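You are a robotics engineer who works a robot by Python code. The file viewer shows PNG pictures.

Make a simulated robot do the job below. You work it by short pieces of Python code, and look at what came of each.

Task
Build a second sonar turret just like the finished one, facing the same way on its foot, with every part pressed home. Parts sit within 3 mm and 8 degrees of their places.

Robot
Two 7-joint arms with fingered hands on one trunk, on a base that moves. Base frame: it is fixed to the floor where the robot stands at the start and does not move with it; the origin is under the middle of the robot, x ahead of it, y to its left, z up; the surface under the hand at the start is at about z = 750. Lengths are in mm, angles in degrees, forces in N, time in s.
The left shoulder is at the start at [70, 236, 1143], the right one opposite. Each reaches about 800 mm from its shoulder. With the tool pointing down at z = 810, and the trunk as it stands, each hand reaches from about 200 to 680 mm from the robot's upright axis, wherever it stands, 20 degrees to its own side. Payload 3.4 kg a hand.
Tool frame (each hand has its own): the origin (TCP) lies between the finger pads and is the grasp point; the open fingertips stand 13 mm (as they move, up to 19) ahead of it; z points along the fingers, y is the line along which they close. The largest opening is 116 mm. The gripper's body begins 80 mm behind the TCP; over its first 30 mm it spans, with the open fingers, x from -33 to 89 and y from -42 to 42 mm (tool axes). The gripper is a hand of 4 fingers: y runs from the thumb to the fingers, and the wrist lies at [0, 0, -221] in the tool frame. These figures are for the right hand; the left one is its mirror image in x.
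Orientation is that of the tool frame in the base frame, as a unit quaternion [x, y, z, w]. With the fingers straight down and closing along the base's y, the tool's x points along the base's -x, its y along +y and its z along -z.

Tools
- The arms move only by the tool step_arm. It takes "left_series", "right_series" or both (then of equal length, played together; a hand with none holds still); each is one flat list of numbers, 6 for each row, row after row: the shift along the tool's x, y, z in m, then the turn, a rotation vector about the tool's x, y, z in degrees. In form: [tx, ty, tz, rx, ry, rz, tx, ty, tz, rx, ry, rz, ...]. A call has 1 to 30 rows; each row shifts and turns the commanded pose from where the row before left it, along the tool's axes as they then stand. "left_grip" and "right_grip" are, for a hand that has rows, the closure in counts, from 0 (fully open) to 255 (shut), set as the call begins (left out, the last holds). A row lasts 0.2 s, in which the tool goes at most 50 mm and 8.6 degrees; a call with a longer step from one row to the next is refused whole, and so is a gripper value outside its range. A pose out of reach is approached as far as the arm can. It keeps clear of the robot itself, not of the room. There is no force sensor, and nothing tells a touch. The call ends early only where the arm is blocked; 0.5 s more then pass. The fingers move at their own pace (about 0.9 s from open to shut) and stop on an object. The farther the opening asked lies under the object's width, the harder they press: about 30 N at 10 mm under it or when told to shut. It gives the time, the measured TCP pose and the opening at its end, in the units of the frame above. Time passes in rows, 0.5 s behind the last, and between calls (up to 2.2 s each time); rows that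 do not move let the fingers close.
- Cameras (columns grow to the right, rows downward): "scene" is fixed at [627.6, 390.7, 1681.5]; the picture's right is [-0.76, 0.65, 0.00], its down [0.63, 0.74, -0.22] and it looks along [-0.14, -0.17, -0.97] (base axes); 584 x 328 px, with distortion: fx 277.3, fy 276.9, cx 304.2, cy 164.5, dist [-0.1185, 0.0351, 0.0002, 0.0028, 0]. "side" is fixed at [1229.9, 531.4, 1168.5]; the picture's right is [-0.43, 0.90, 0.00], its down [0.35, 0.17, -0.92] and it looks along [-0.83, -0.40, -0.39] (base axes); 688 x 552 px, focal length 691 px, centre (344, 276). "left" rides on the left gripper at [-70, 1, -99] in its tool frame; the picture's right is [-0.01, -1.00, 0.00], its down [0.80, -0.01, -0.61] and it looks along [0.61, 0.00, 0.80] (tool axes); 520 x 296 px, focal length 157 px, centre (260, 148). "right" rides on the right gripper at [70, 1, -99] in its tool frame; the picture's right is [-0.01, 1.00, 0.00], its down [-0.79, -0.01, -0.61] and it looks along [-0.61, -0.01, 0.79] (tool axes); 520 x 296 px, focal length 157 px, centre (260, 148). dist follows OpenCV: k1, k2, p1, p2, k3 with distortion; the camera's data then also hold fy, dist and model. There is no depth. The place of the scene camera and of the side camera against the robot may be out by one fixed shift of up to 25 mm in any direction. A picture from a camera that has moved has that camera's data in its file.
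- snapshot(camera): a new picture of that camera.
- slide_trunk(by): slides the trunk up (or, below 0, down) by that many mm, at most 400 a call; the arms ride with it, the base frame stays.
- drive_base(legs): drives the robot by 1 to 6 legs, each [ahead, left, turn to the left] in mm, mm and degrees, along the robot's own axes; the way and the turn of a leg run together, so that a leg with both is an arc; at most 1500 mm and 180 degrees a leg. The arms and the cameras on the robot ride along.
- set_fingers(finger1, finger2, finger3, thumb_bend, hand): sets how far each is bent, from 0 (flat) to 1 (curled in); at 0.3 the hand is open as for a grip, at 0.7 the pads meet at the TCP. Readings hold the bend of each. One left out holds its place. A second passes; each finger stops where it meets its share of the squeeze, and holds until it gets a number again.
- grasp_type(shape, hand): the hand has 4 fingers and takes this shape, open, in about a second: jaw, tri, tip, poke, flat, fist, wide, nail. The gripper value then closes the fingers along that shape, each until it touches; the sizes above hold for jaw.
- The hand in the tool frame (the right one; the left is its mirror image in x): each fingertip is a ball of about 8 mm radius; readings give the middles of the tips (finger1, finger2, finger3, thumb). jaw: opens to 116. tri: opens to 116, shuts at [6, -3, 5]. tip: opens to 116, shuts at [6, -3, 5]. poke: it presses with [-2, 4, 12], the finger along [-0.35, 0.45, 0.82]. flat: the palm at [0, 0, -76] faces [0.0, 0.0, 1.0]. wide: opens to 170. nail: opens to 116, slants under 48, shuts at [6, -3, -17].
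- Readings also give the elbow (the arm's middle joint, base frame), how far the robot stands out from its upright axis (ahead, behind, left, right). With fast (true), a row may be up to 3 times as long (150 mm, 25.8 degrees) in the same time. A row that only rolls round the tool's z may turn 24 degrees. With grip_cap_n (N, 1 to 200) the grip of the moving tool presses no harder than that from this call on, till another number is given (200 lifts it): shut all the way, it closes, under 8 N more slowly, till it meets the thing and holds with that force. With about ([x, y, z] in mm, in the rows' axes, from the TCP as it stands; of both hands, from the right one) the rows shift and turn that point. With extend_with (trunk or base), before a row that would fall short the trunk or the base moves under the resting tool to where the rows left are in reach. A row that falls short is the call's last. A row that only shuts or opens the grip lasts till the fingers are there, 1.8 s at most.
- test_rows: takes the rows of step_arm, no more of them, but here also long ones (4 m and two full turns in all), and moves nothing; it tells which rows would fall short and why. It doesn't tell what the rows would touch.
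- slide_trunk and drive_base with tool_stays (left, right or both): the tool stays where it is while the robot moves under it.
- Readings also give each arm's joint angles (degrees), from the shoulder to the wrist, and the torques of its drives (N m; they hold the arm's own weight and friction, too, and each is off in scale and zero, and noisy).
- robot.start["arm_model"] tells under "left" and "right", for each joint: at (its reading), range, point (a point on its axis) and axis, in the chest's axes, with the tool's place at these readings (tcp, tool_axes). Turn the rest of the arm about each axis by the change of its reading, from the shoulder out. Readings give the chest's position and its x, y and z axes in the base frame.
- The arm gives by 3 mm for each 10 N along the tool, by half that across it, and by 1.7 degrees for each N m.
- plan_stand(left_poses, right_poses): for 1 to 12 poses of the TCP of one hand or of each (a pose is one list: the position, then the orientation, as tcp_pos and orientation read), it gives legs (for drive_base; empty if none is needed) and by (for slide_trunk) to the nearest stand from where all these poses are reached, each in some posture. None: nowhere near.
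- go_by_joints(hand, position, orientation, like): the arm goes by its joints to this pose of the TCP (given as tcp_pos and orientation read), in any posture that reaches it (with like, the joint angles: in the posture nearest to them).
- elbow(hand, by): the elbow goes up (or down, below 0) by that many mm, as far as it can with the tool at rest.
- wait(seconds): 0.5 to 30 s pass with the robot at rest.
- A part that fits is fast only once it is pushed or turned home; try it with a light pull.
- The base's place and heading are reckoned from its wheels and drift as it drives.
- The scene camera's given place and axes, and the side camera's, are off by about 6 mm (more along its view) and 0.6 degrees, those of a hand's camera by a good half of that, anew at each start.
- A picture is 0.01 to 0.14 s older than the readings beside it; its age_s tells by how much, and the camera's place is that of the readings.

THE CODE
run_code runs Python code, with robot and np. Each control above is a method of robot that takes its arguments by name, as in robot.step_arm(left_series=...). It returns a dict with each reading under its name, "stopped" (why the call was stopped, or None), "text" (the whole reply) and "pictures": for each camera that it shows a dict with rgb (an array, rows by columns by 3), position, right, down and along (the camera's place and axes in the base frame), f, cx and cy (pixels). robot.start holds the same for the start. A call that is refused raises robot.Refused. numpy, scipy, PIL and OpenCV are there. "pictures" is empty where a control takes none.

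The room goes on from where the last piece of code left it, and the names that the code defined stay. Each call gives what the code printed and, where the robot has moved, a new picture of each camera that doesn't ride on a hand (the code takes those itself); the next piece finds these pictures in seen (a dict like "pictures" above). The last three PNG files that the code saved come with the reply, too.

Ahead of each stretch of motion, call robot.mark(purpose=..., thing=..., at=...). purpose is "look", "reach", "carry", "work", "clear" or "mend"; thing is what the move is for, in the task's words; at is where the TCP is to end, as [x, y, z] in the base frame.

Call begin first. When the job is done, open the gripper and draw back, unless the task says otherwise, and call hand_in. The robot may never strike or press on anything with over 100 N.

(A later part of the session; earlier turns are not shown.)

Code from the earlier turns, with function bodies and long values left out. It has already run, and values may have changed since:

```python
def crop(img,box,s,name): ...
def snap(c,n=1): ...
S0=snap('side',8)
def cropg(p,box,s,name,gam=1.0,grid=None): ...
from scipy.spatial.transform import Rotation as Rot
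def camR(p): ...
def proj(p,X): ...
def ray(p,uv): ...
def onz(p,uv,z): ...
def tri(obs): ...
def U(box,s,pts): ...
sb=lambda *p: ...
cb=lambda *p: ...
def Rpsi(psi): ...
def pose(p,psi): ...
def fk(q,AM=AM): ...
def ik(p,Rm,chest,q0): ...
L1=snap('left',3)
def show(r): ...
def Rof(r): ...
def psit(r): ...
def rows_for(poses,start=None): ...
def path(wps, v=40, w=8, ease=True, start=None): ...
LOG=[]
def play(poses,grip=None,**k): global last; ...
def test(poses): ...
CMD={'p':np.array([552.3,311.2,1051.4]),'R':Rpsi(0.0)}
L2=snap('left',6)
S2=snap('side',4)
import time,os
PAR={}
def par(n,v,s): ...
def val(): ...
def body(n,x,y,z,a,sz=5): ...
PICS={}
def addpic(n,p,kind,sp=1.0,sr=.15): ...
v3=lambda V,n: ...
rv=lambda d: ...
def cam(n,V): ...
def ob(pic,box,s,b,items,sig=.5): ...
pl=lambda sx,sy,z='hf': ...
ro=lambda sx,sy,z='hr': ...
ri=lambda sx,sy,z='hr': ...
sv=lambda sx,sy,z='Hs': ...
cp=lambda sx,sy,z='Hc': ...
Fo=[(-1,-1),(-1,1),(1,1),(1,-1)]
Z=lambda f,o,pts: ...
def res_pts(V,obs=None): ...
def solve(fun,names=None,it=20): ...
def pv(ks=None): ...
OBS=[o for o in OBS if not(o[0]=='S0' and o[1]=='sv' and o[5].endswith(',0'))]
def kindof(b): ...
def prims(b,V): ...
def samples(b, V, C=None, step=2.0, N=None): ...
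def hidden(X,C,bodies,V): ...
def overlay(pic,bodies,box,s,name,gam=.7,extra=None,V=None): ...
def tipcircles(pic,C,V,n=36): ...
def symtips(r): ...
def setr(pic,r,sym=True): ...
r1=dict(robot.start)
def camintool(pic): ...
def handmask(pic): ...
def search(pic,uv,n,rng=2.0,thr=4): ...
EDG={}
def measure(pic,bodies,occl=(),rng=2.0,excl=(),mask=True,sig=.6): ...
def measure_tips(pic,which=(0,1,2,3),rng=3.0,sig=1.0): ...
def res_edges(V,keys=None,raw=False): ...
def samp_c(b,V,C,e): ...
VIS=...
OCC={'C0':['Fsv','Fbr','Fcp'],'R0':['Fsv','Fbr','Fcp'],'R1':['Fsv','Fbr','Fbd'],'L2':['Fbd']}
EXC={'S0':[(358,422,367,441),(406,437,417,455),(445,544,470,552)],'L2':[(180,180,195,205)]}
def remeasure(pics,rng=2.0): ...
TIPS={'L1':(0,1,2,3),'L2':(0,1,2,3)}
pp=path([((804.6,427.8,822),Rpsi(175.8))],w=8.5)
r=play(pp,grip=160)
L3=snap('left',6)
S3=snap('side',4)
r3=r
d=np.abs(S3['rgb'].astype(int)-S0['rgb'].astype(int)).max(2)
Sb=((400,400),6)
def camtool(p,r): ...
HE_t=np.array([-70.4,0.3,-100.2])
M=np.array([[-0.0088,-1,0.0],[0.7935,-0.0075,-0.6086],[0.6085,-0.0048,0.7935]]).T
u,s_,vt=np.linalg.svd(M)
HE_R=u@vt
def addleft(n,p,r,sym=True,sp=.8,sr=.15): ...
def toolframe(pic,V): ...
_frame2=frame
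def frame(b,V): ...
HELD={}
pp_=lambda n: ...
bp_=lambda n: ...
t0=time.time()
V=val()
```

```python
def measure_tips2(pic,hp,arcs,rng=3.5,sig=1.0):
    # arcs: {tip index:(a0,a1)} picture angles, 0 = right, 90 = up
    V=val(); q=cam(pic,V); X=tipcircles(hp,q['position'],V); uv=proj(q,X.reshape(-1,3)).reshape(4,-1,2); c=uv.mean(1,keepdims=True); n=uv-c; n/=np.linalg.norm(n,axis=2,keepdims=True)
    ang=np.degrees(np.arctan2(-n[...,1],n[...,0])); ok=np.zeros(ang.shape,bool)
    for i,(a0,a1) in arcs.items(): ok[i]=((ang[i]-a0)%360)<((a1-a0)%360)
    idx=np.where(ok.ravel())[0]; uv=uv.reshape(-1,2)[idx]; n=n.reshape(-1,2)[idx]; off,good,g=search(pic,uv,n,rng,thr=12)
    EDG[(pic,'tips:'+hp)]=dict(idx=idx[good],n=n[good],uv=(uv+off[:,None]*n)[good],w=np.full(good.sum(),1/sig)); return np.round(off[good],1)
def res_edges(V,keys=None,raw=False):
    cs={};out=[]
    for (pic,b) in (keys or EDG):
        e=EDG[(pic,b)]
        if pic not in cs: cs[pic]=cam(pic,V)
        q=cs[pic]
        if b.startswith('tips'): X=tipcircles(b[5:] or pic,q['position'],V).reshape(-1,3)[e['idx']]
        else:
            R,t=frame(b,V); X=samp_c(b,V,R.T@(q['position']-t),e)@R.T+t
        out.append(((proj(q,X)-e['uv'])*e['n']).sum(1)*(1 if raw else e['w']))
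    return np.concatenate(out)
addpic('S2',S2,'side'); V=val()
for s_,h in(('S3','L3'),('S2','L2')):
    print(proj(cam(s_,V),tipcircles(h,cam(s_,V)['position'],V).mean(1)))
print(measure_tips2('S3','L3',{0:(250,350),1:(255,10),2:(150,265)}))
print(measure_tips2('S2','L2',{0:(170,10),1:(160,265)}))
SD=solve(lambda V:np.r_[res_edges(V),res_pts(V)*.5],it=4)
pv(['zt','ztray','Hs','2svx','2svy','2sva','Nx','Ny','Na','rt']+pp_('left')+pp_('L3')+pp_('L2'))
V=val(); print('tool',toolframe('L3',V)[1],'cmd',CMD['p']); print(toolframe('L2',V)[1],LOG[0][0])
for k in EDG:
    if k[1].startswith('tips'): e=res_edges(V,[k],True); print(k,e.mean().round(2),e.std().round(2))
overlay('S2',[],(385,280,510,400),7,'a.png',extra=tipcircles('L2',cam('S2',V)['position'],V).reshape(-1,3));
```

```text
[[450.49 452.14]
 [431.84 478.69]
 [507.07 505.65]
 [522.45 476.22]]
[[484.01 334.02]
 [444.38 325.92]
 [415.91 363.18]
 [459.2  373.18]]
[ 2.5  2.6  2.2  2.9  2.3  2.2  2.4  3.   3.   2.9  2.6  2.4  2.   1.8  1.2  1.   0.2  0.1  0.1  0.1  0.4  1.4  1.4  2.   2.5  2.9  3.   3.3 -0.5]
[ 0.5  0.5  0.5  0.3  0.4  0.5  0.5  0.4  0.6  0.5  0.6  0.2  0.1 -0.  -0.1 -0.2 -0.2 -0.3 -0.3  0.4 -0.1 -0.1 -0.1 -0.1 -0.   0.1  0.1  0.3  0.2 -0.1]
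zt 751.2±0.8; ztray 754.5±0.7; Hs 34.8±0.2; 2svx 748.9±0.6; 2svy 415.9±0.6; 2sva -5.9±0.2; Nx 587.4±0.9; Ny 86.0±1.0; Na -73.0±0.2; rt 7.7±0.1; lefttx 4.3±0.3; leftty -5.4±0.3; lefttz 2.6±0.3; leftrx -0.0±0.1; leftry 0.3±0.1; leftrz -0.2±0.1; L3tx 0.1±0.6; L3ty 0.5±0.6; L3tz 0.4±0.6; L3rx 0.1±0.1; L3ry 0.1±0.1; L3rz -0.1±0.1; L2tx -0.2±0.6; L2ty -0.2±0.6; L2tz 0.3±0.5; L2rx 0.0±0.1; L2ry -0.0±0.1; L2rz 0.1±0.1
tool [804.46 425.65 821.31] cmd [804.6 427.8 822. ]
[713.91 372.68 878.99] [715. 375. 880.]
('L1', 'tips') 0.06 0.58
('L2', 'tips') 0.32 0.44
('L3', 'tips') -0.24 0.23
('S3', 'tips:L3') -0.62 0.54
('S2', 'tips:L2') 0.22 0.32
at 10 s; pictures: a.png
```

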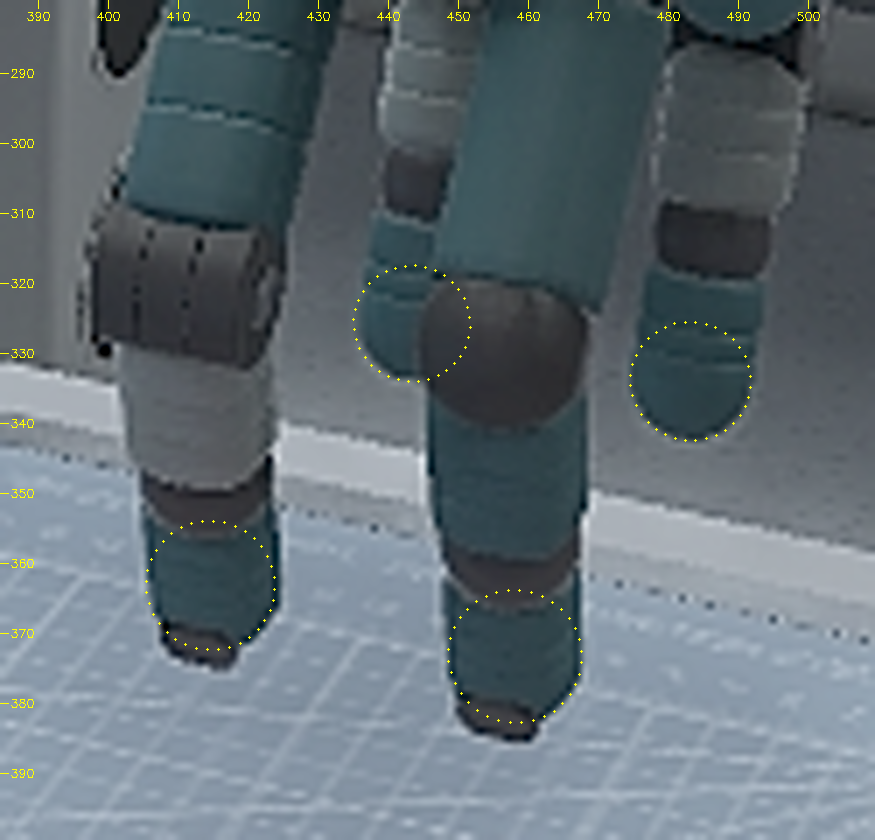

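```python
OFF=np.array([0.3,2.2,0.8])  # commanded minus actual
robot.mark(purpose="reach",thing="servo",at=[748.9,415.9,786])
g=np.array([748.9,415.9,786.0])+OFF; Rg=Rpsi(174.1+.2)
pp=path([(g+[8,1,32],Rg),(g+[0,0,22],Rg),(g,Rg)],v=[25,13,10])
r4=play(pp)
L4=snap('left',6); S4=snap('side',4)
addleft('L4',L4,r4); addpic('S4',S4,'side')
overlay('L4',['2sv'],(180,60,330,190),7,'a.png');
overlay('S4',['2sv'],(410,400,560,540),6,'b.png');
```

```text
t 12.1 stop None pos [748.4, 417.6, 785.6] psi/tilt [174.15  -0.13  -0.22] open 42.7 bend [0.55, 0.55, 0.55, 0.55]
  tips [[-18.9, 29.8, 4.8], [19.6, 29.0, 4.8], [18.3, -30.3, 4.4], [-18.8, -29.9, 4.9]]
  q [42.5, 52.0, -40.7, 73.5, -118.1, 89.9, 93.7] tau [9.05, 6.48, 4.66, 1.49, 0.01, -0.01, -0.06] chest [234.7, 2.1, 1143.8]
  meas-cmd [-0.8 -0.5 -1.2] [-0.22  0.13 -0.14]
L4 cam-implied minus reading [-0.43 -1.74  0.64] [0.03 0.11 0.14]
at 12 s; pictures: scene, side, a.png, b.png
```

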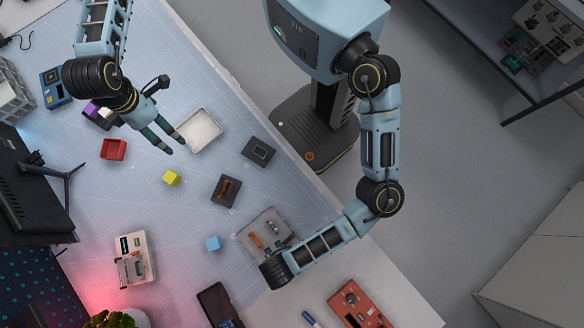

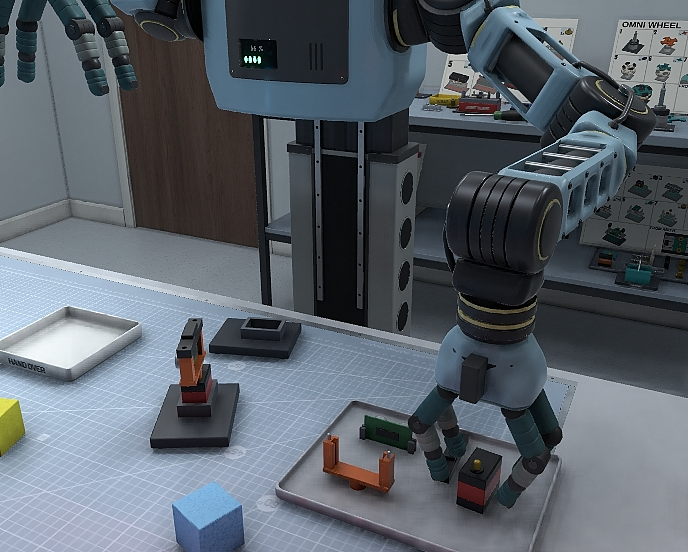

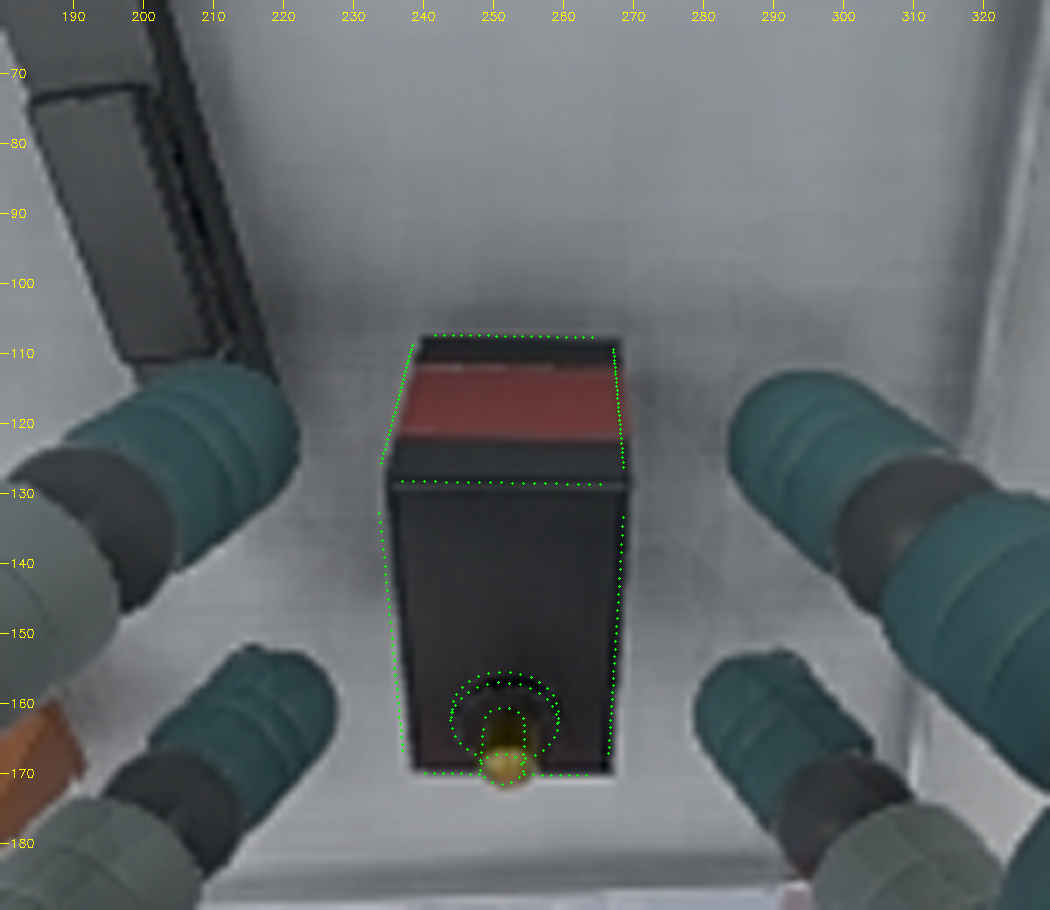

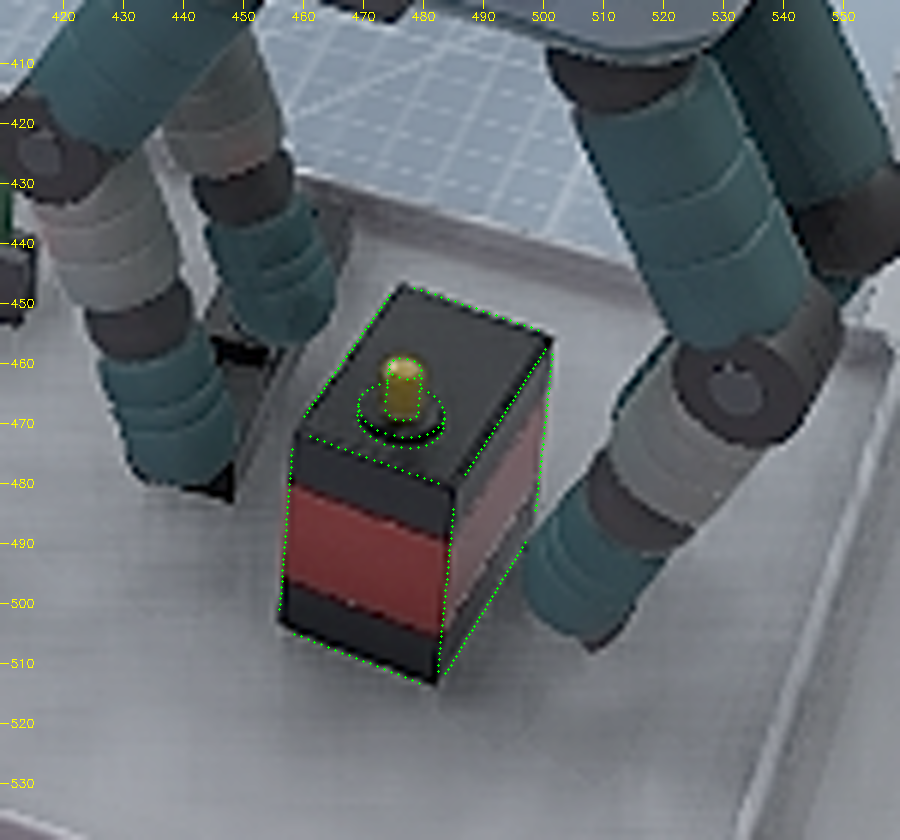

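```python
VIS['L4']=['2sv','cp']; TIPS['L4']=(0,1,2,3); remeasure(['L4'])
def keys(*pics): return [k for k in EDG if k[0] in pics]
SD=solve(lambda V:res_edges(V,keys('L4')),pp_('L4'),6); remeasure(['L4']); SD=solve(lambda V:res_edges(V,keys('L4')),pp_('L4'),6); V=val()
def rel(a,b):
    R=a[0].T@b[0]; return a[0].T@(b[1]-a[1]),np.degrees(Rot.from_matrix(R).as_rotvec())
FL=np.diag([1.,-1,-1])
def upt(pic,V): R,t=toolframe(pic,V); return R@FL,t
print('tool',toolframe('L4',V)[1],'cmd',CMD['p']); d=rel(upt('L4',V),frame('2sv',V)); print('servo in hand',d)
if abs(d[0][0])<1 and abs(d[0][1])<1.5:
    r5=play([(CMD['p'],CMD['R'])],grip=255)
    L5=snap('left',6); S5=snap('side',2); addleft('L5',L5,r5,False); addpic('S5',S5,'side')
    overlay('L5',['2sv'],(180,60,330,190),7,'a.png');overlay('S5',['2sv'],(410,400,560,540),6,'b.png');
```

```text
tool [748.5  416.04 785.3 ] cmd [749.2 418.1 786.8]
servo in hand (array([  0.5 ,   0.03, -30.77]), array([ 0.26, -0.13, -0.13]))
t 13.7 stop None pos [748.8, 417.6, 785.4] psi/tilt [174.15  -0.13  -0.22] open 19.8 bend [0.63, 0.63, 0.65, 0.63]
  tips [[-19.3, 17.7, 4.2], [18.9, 17.8, 4.3], [19.0, -15.8, 4.1], [-19.3, -14.3, 2.9]]
  q [42.6, 51.9, -40.7, 73.4, -118.2, 89.9, 93.7] tau [9.1, 6.8, 4.71, 1.67, 0.02, 0.04, -0.08] chest [234.7, 2.1, 1143.8]
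  meas-cmd [-0.4 -0.5 -1.4] [-0.22  0.13 -0.14]
L5 cam-implied minus reading [-0.33 -1.73  0.64] [0.03 0.11 0.15]
at 14 s; pictures: scene, side, a.png, b.png
```

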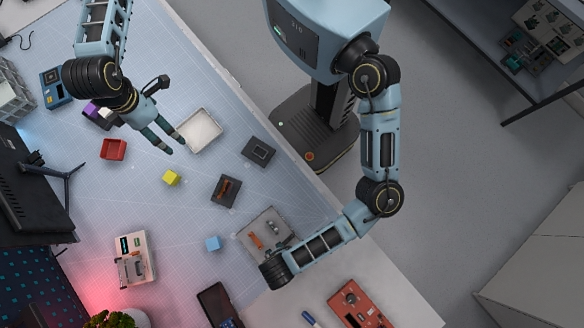

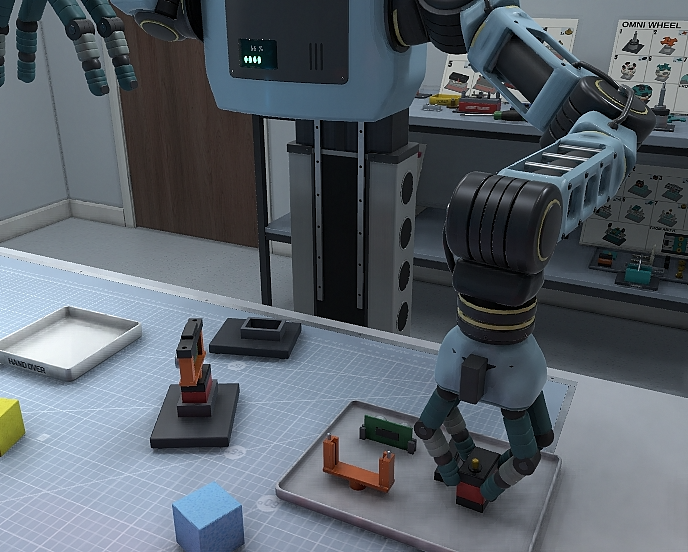

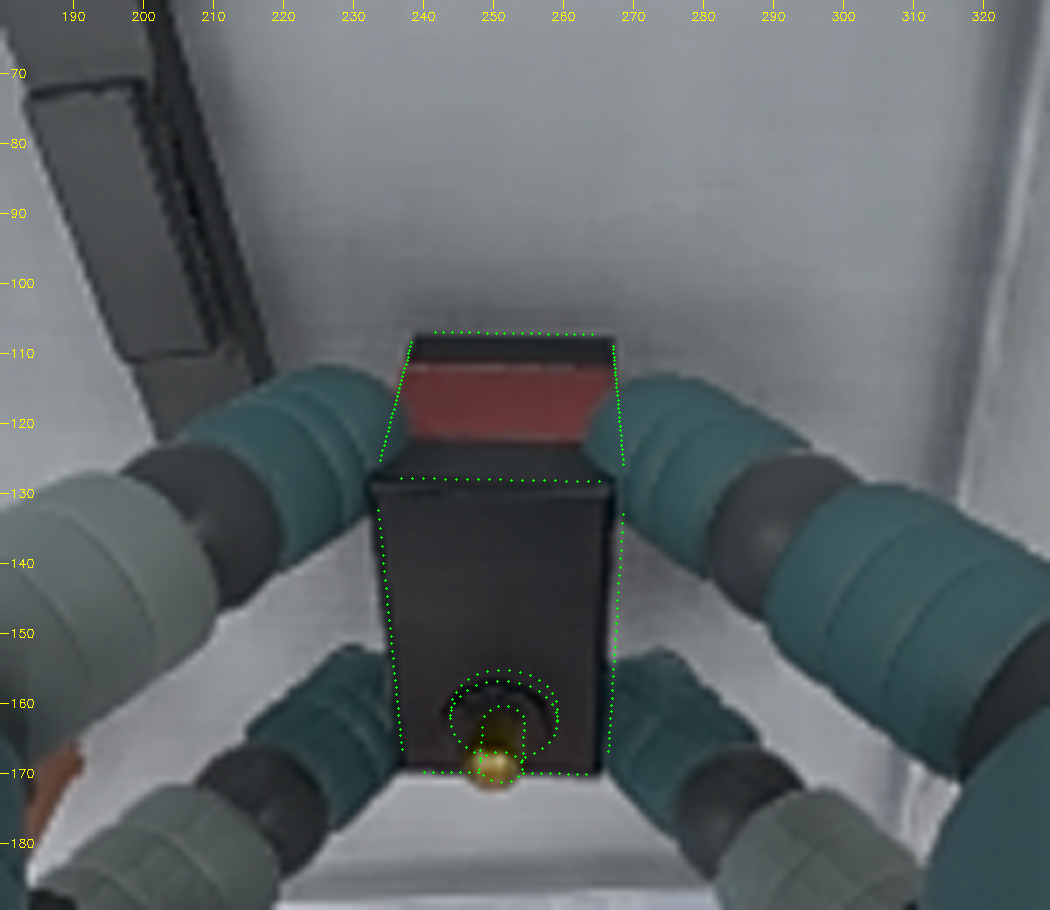

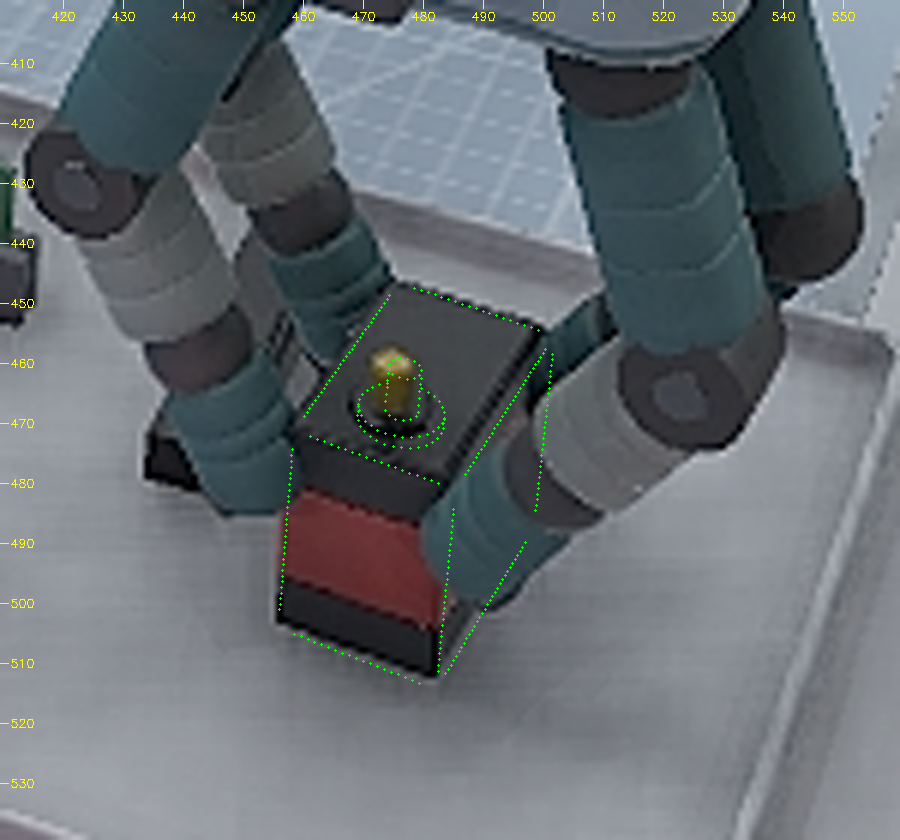

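```python
V=val(); RN,tN=frame('N',V); pk=tN+RN@[-10,0,0]; print(pk)
robot.mark(purpose="carry",thing="servo into the foot's pocket",at=[float(pk[0]),float(pk[1]),797.])
h=np.array([pk[0],pk[1],820.])+OFF; p0=CMD['p']
pp=path([(p0+[0,0,30],CMD['R']),(p0+[-15,-28,58],Rpsi(168)),(h+[14,28,26],Rpsi(111)),(h+[2,4,14],Rpsi(107.2)),(h,Rpsi(107.2))],v=[20,32,42,28,14]); test(pp)
r6=play(pp)
L6=snap('left',6); S6=snap('side',6); addleft('L6',L6,r6,False); addpic('S6',S6,'side')
def held(n,pic,x,y,z,a,rx=0,ry=0):
    for k,v,s in(('x',x,4),('y',y,4),('z',z,4),('a',a,5),('rx',rx,5),('ry',ry,5)): par(n+k,v,s)
    HELD[n]=(pic,n)
held('h6sv','L6',.5,0,-30.5,0,-2)
overlay('L6',['N','h6sv'],(180,50,330,190),7,'a.png');overlay('S6',['N','h6sv'],(200,240,330,365),8,'b.png');
```

```text
[584.45  95.55 751.23]
14 every row is in reach
left fingertips at the last pose, as now bent (base frame): [[560.0, 109.0, 817.0], [571.0, 72.0, 817.0], [603.0, 82.0, 817.0], [591.0, 118.0, 818.0]]
t 17.7 stop None pos [583.2, 95.4, 822.0] psi/tilt [106.83  -0.39  -0.14] open 19.8 bend [0.63, 0.63, 0.65, 0.63]
  tips [[-19.3, 17.7, 4.2], [18.9, 17.8, 4.3], [19.0, -15.8, 4.1], [-19.3, -14.3, 2.9]]
  q [49.9, 37.8, -69.7, 122.6, -119.4, 100.7, 93.3] tau [7.56, 1.34, 4.4, 1.6, -0.03, -0.01, -0.08] chest [233.9, 1.1, 1143.8]
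  meas-cmd [-1.55 -2.35  1.2 ] [-0.14  0.39 -0.37]
L6 cam-implied minus reading [ 0.93  0.74 -0.14] [ 0.2  -0.18  0.09]
at 18 s; pictures: scene, side, a.png, b.png
```

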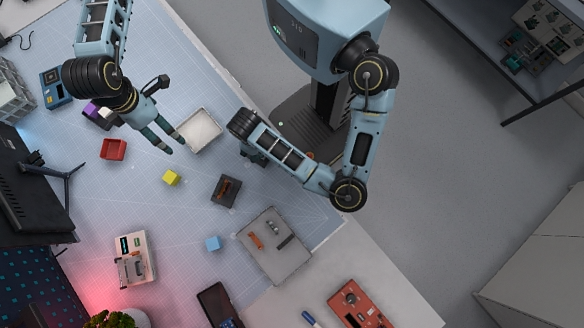

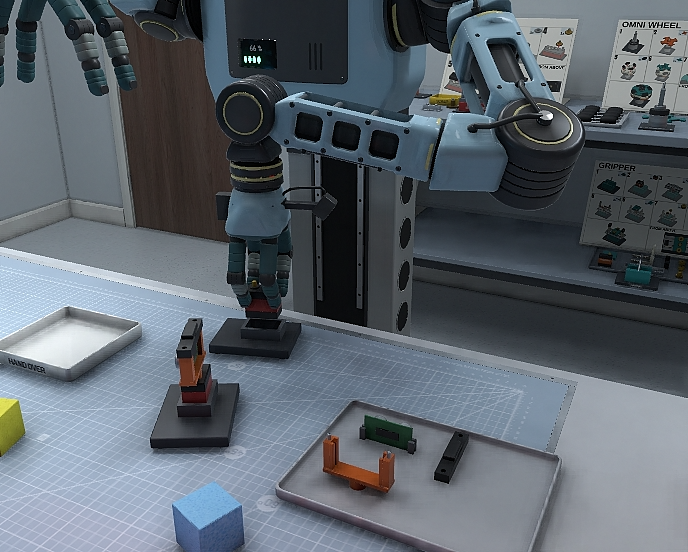

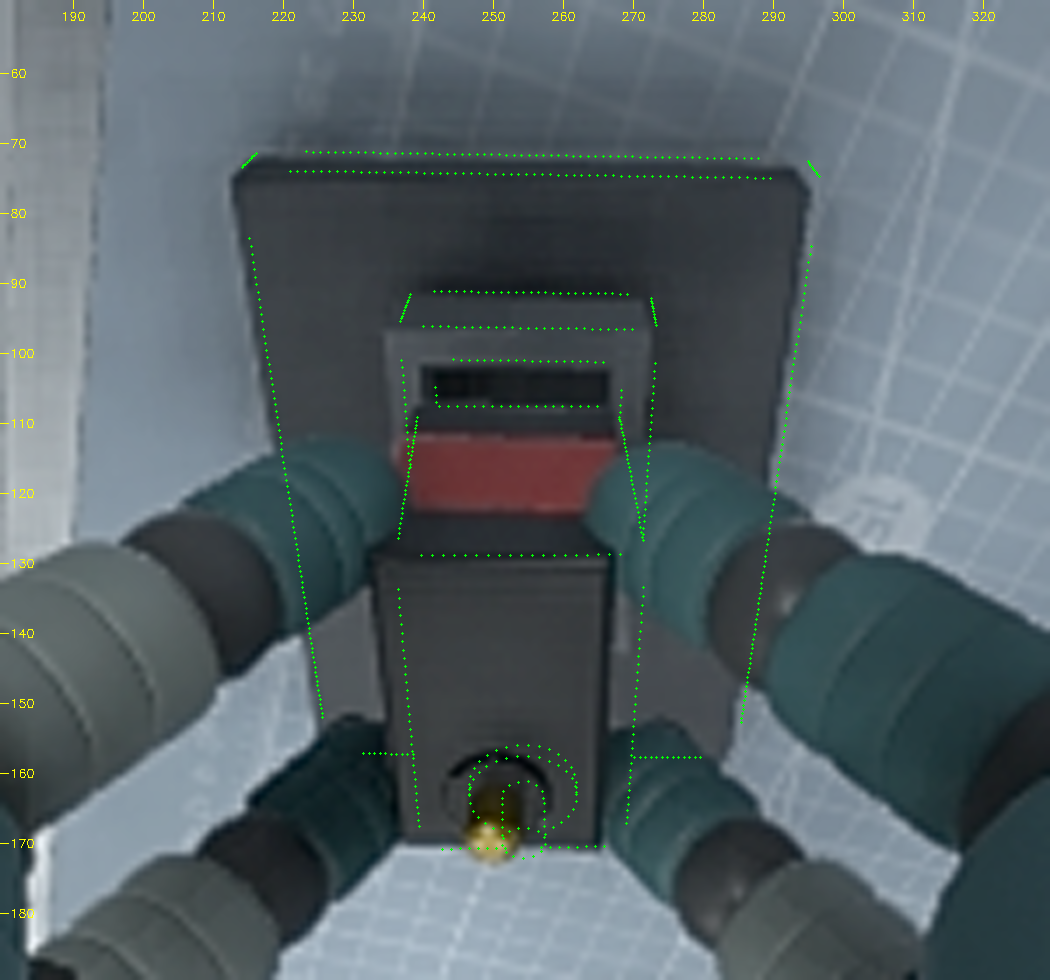

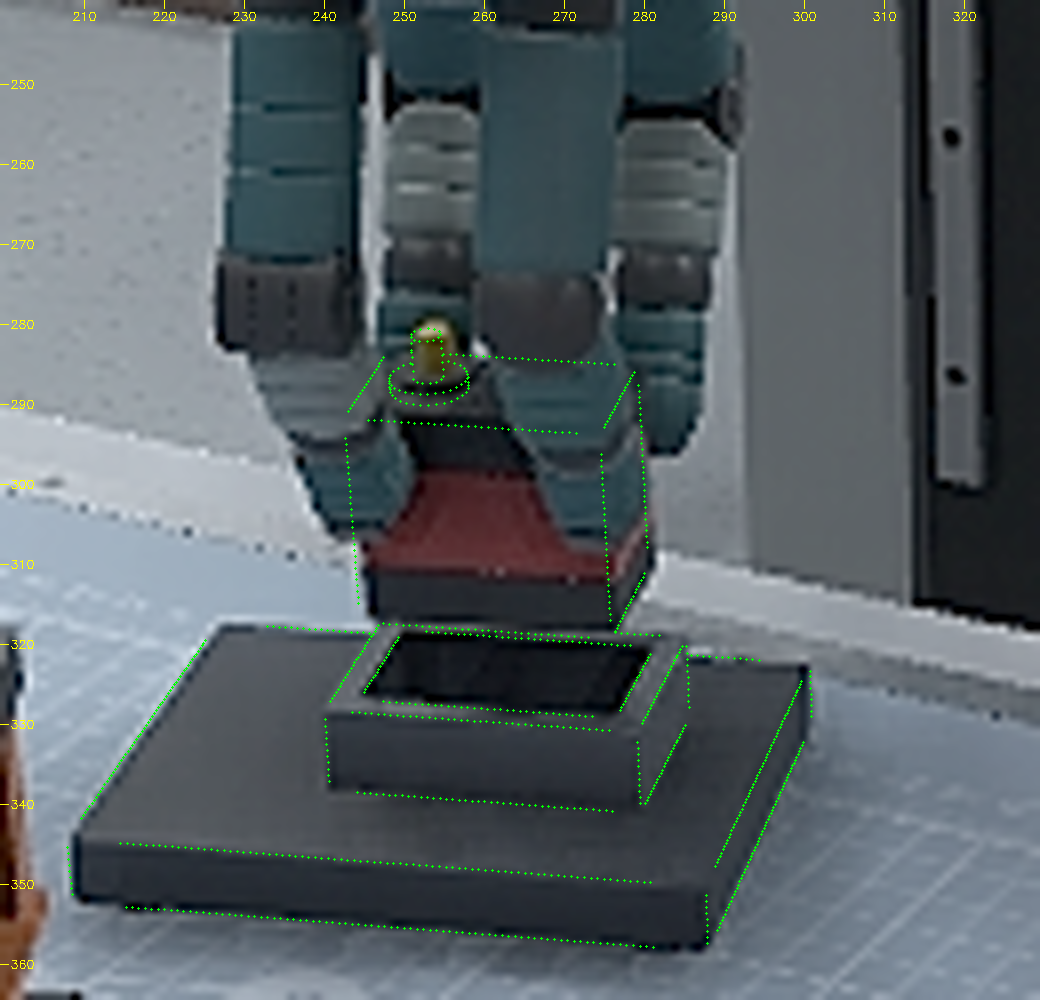

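```python
HANDOF={'S6':'L6','L6':'L6','S3':'L3','L3':'L3','L2':'L2','L4':'L4','S4':'L4'}
def fingercaps(hp,V):
    R,t=toolframe(hp,V); out=[]
    for tp in np.array(PICS[hp]['r']['left_fingertips']):
        s=np.sign(tp[1]) or 1; k=tp+[0,s*26,-46]; root=np.array([tp[0],s*24,-95])
        out+=[(R@tp+t,R@k+t,9.3),(R@k+t,R@root+t,12.)]
    return out
def hid_caps(X,C,caps):
    h=np.zeros(len(X),bool); d=C-X; d/=np.linalg.norm(d,axis=1)[:,None]; ts=np.arange(0,130,1.5); Q=X[:,None]+ts[None,:,None]*d[:,None]
    for a,b,r in caps:
        e=b-a; s=np.clip((Q-a)@e/(e@e),0,1); h|=(np.linalg.norm(Q-a-s[...,None]*e,axis=2)<r).any(1)
    return h
_hidden=hidden; CUR=[None]
def hidden(X,C,bodies,V):
    h=_hidden(X,C,bodies,V)
    if CUR[0] in HANDOF: h|=hid_caps(X,C,fingercaps(HANDOF[CUR[0]],V))
    return h
_measure=measure; _overlay=overlay
def measure(pic,*a,**k): CUR[0]=pic; _measure(pic,*a,**k); CUR[0]=None
def overlay(pic,*a,**k): CUR[0]=pic; im=_overlay(pic,*a,**k); CUR[0]=None; return im
par('zb1',8,2);par('zb2',26.5,2)
_prims=prims
def prims(b,V):
    p=_prims(b,V)
    if kindof(b)=='sv': p=p+[('rect',V['Ls']+.1,V['Ws']+.1,V['zb1'],0),('rect',V['Ls']+.1,V['Ws']+.1,V['zb2'],0)]
    return p
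ob('L6',(180,50),7,'h6sv',Z(sv,Fo,[(371,553),(614,556),(601,847),(402,843)])+[('osh,0,Hs+hsh',(491,842)),(sv(-1,-1,0),(413,405))])
ob('S6',(200,240),8,'h6sv',[(sv(1,1,0),(370,619)),(sv(-1,1,0),(619,632)),('osh,0,Hs+hsh',(434,326))])
ob('L6',(180,50),7,'N',[(pl(-1,-1),(231,178)),(pl(-1,1),(811,186)),(ro(-1,-1),(384,328)),(ro(-1,1),(652,333)),(ri(-1,-1),(419,364)),(ri(-1,1),(612,368))])
def obs(*pics): return [o for o in OBS if o[0] in pics]
solve(lambda V:res_pts(V,obs('L6','S6')),pp_('L6')+bp_('h6sv'),6)
VIS.update(L6=['N','h6sv'],S6=['h6sv'],S4=['2sv']); OCC['S6']=['N']
remeasure(VIS)
SD=solve(lambda V:np.r_[res_edges(V),res_pts(V)*.5],it=4); remeasure(['L6','S6']); SD.update(solve(lambda V:res_edges(V,keys('L6','S6')),pp_('L6')+bp_('h6sv'),6))
pv(['zt','Ls','Ws','Hs','Li','Wi','zb1','zb2','Nx','Ny','Na']+pp_('left')+pp_('L6')+bp_('h6sv')); V=val()
print('tool',toolframe('L6',V)[1],'cmd',CMD['p']); print('servo rel. seat',rel(frame('Nsv',V),frame('h6sv',V)))
overlay('L6',['N','h6sv'],(180,50,330,190),7,'a.png');overlay('S6',['N','h6sv'],(200,240,330,365),8,'b.png');
```

```text
zt 751.4±0.7; Ls 39.6±0.1; Ws 23.9±0.1; Hs 34.8±0.1; Li 40.7±0.3; Wi 24.6±0.3; zb1 9.2±0.1; zb2 25.4±0.1; Nx 586.9±0.6; Ny 85.4±0.7; Na -73.0±0.2; lefttx 4.3±0.2; leftty -5.6±0.2; lefttz 2.6±0.3; leftrx -0.1±0.1; leftry 0.3±0.1; leftrz -0.2±0.1; L6tx 0.5±0.4; L6ty 0.5±0.3; L6tz -0.4±0.2; L6rx -0.0±0.1; L6ry -0.1±0.1; L6rz -0.1±0.1; h6svx -0.3±0.2; h6svy -0.1±0.3; h6svz -29.9±0.2; h6sva 0.3±0.5; h6svrx 2.3±0.6; h6svry 1.1±0.3
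tool [584.15  96.21 821.52] cmd [584.75  97.75 820.8 ]
servo rel. seat (array([-1.38,  0.27, 25.85]), array([2.02, 1.08, 0.18]))
at 18 s; pictures: a.png, b.png
```

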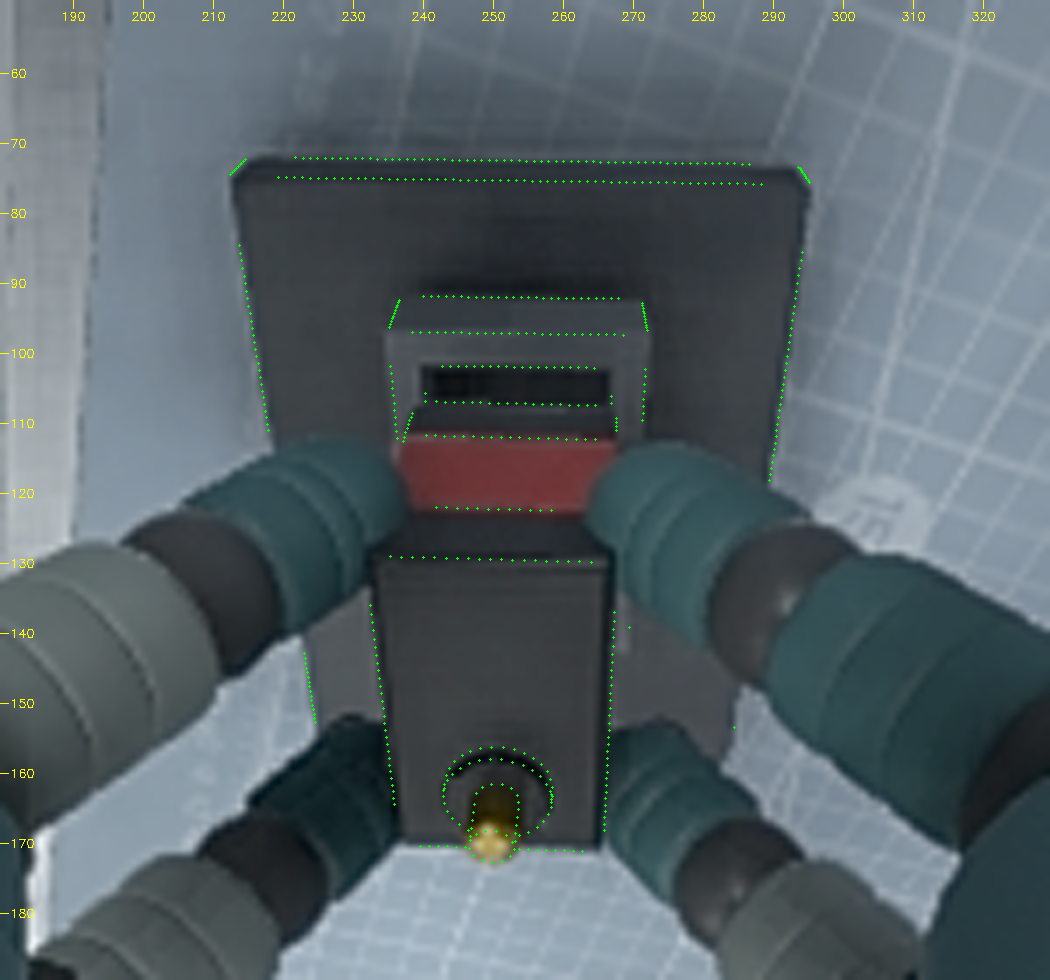

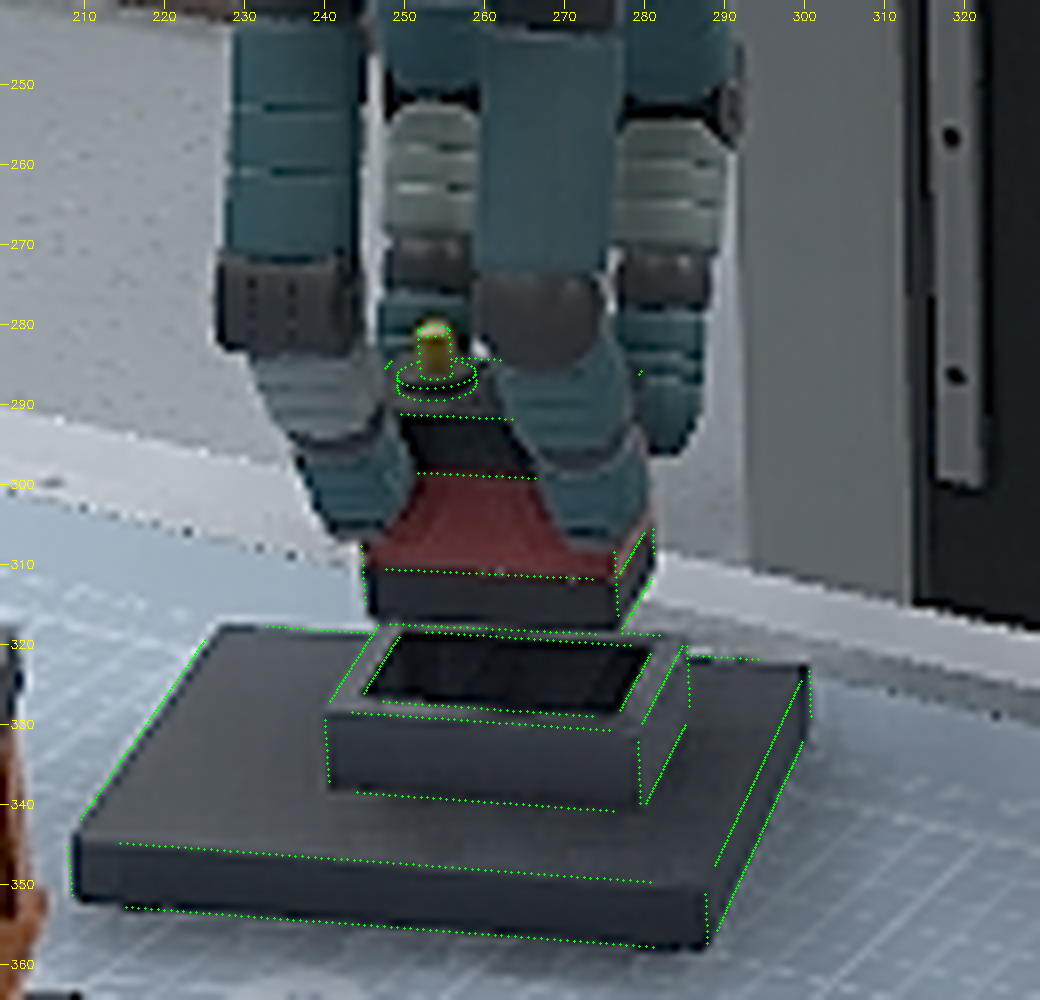

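```python
def cmd_for(cur,tgt,dz=0,d=(0,0,0)):
    D=tgt[0]@cur[0].T; t=tgt[1]+tgt[0]@(np.array(d,float)+[0,0,dz]); return t+D@(CMD['p']-cur[1]),D@CMD['R']
V=val(); g=cmd_for(frame('h6sv',V),frame('Nsv',V),14.5); print(g[0])
r7=play(path([g],v=6))
L7=snap('left',6); S7=snap('side',6); addleft('L7',L7,r7,False); addpic('S7',S7,'side')
def inherit(n,pic,src,s=1.0,sr=1.5):
    held(n,pic,*[PAR[src+k][0] for k in('x','y','z','a','rx','ry')])
    for k in 'xyz': PAR[n+k][2]=s
    for k in('a','rx','ry'): PAR[n+k][2]=sr
def fitpair(L,S,fixed,hb,occ=(),free=(),n=3,excl={}):
    global SD
    HANDOF[L]=L;HANDOF[S]=L; VIS[L]=list(fixed)+list(hb); VIS[S]=list(hb)+[f for f in fixed if f in free]; OCC[S]=[f for f in fixed if f not in free]+list(occ); OCC[L]=list(occ); EXC.update(excl)
    names=pp_(L)+sum([bp_(b) for b in list(hb)+list(free)],[])
    for i in range(n):
        remeasure([L,S],3.0 if i==0 else 2.0); SD.update(solve(lambda V:res_edges(V,keys(L,S)),names,6))
    pv(names); V=val(); print('tool',toolframe(L,V)[1],'cmd',CMD['p'],'rms',{k:round(float(res_edges(V,[k],True).std()),2) for k in keys(L,S)})
inherit('h7sv','L7','h6sv'); fitpair('L7','S7',['N'],['h7sv']); V=val()
print('servo rel. seat',rel(frame('Nsv',V),frame('h7sv',V)))
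overlay('L7',['N','h7sv'],(200,70,310,180),9,'a.png');overlay('S7',['N','h7sv'],(220,275,305,350),12,'b.png');
```

```text
[585.72  97.17 809.36]
t 18.7 stop None pos [582.7, 95.9, 811.2] psi/tilt [106.85  -1.67  -1.47] open 19.8 bend [0.63, 0.63, 0.65, 0.63]
  tips [[-19.3, 17.7, 4.2], [18.9, 17.8, 4.3], [19.0, -15.8, 4.1], [-19.3, -14.3, 2.9]]
  q [48.6, 38.5, -69.6, 121.1, -119.0, 98.2, 91.5] tau [7.43, 1.36, 4.66, 1.64, 0.09, -0.09, -0.1] chest [233.9, 1.2, 1143.8]
  meas-cmd [-3.02 -1.27  1.84] [ 0.14  0.04 -0.19]
L7 cam-implied minus reading [ 0.21  0.06 -1.39] [0.06 0.06 0.03]
L7tx 1.1±0.4; L7ty -0.3±0.3; L7tz -0.5±0.2; L7rx -0.0±0.1; L7ry -0.1±0.1; L7rz 0.0±0.1; h7svx -0.6±0.2; h7svy 0.5±0.2; h7svz -29.9±0.2; h7sva 0.5±0.4; h7svrx 3.3±0.3; h7svry 1.8±0.3
tool [584.16  95.6  810.09] cmd [585.72  97.17 809.36] rms {('L7', 'N'): 0.3, ('L7', 'h7sv'): 0.55, ('S7', 'h7sv'): 0.82}
servo rel. seat (array([-0.67, -0.12, 14.37]), array([1.41, 0.82, 0.42]))
at 19 s; pictures: scene, side, a.png, b.png
```

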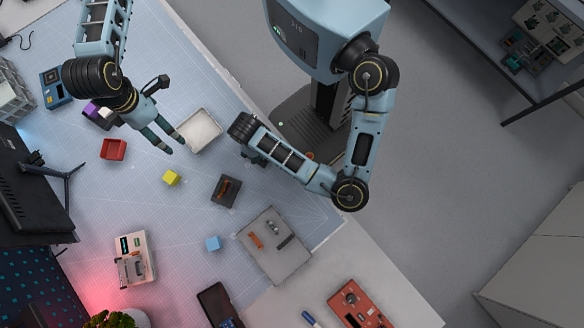

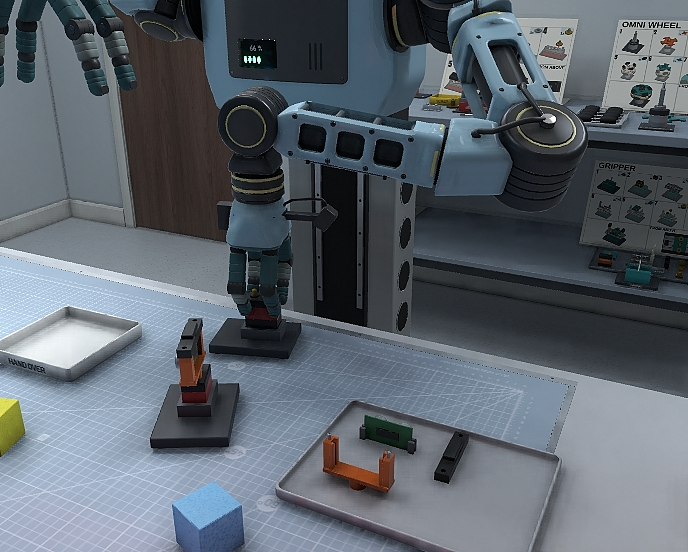

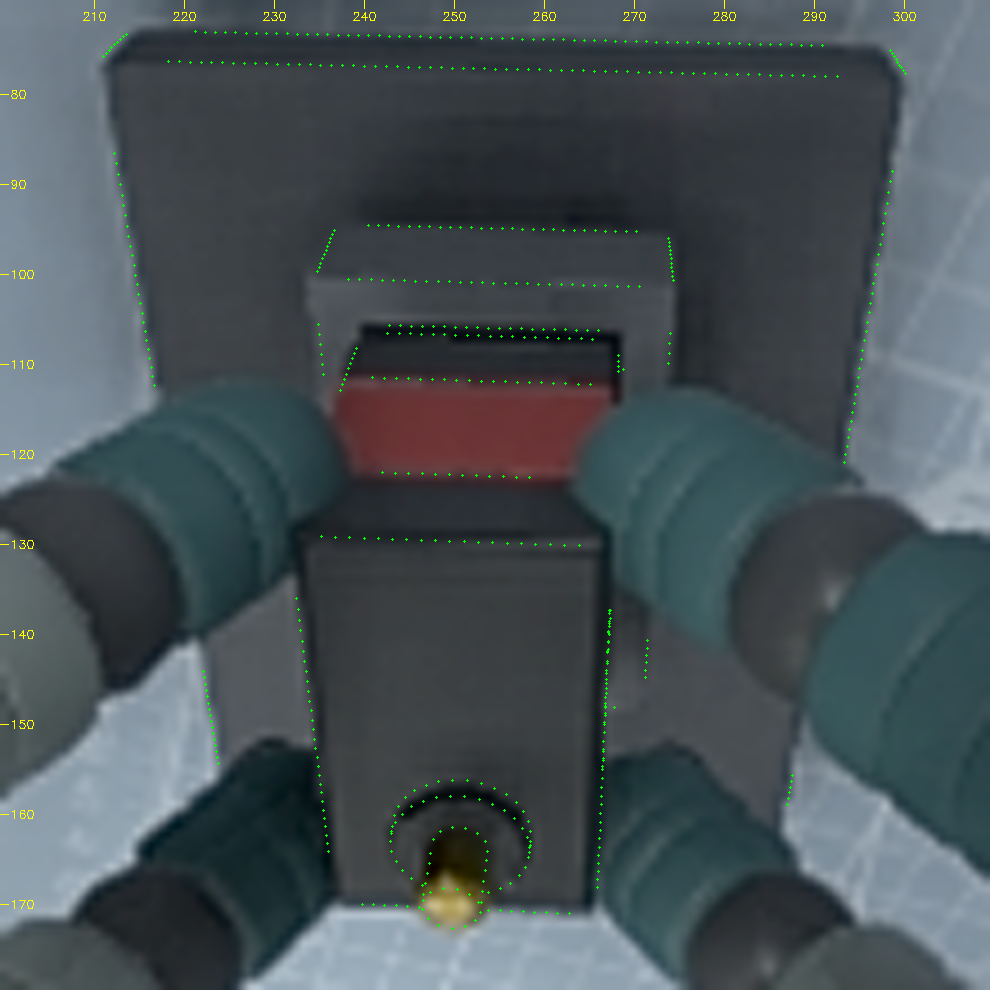

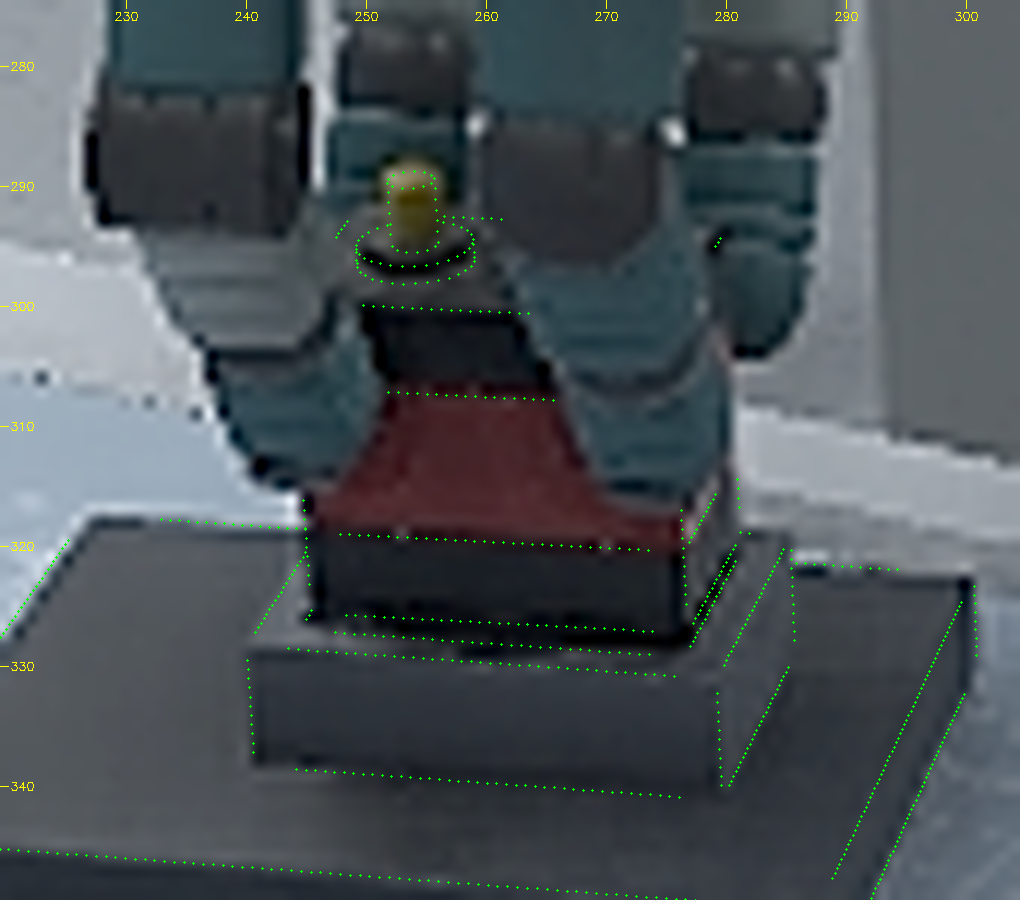

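```python
V=val(); cur=frame('h7sv',V); tg=frame('Nsv',V)
tg=(tg[0]@rv([.5,.3,.2]),tg[1])
g1=cmd_for(cur,tg,13.2,(-.1,0,0)); g2=cmd_for(cur,tg,7,(-.1,0,0))
r8=play([g1]+path([g2],v=3,start=g1,ease=False))
L8=snap('left',4); S8=snap('side',4); addleft('L8',L8,r8,False); addpic('S8',S8,'side')
inherit('h8sv','L8','h7sv'); fitpair('L8','S8',['N'],['h8sv']); V=val()
print('servo rel. seat',rel(frame('Nsv',V),frame('h8sv',V)))
overlay('L8',['N','h8sv'],(200,70,310,180),9,'a.png');overlay('S8',['N','h8sv'],(220,275,305,350),12,'b.png');
```

```text
t 19.9 stop None pos [584.7, 94.9, 801.6] psi/tilt [106.81  -2.35  -2.39] open 19.9 bend [0.63, 0.63, 0.65, 0.63]
  tips [[-19.3, 17.7, 4.2], [18.9, 17.8, 4.3], [19.0, -15.8, 4.1], [-19.3, -14.3, 2.9]]
  q [47.8, 38.7, -69.7, 119.8, -119.0, 96.6, 90.3] tau [7.42, 0.72, 4.42, 1.89, -0.02, -0.48, -0.07] chest [233.8, 1.3, 1143.8]
  meas-cmd [-1.62 -2.09 -0.34] [-0.01 -0.   -0.04]
L8 cam-implied minus reading [ 0.   -0.43  0.6 ] [0.07 0.19 0.08]
L8tx 0.5±0.3; L8ty 0.9±0.3; L8tz 0.7±0.2; L8rx 0.0±0.1; L8ry -0.0±0.1; L8rz 0.0±0.1; h8svx -0.6±0.2; h8svy 0.6±0.3; h8svz -29.8±0.2; h8sva 1.5±0.5; h8svrx 3.5±0.6; h8svry 1.6±0.3
tool [585.31  95.63 802.6 ] cmd [586.32  96.99 801.94] rms {('L8', 'N'): 0.4, ('L8', 'h8sv'): 0.56, ('S8', 'h8sv'): 0.62}
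servo rel. seat (array([0.04, 0.49, 6.98]), array([0.55, 0.08, 1.34]))
at 20 s; pictures: scene, side, a.png, b.png
```

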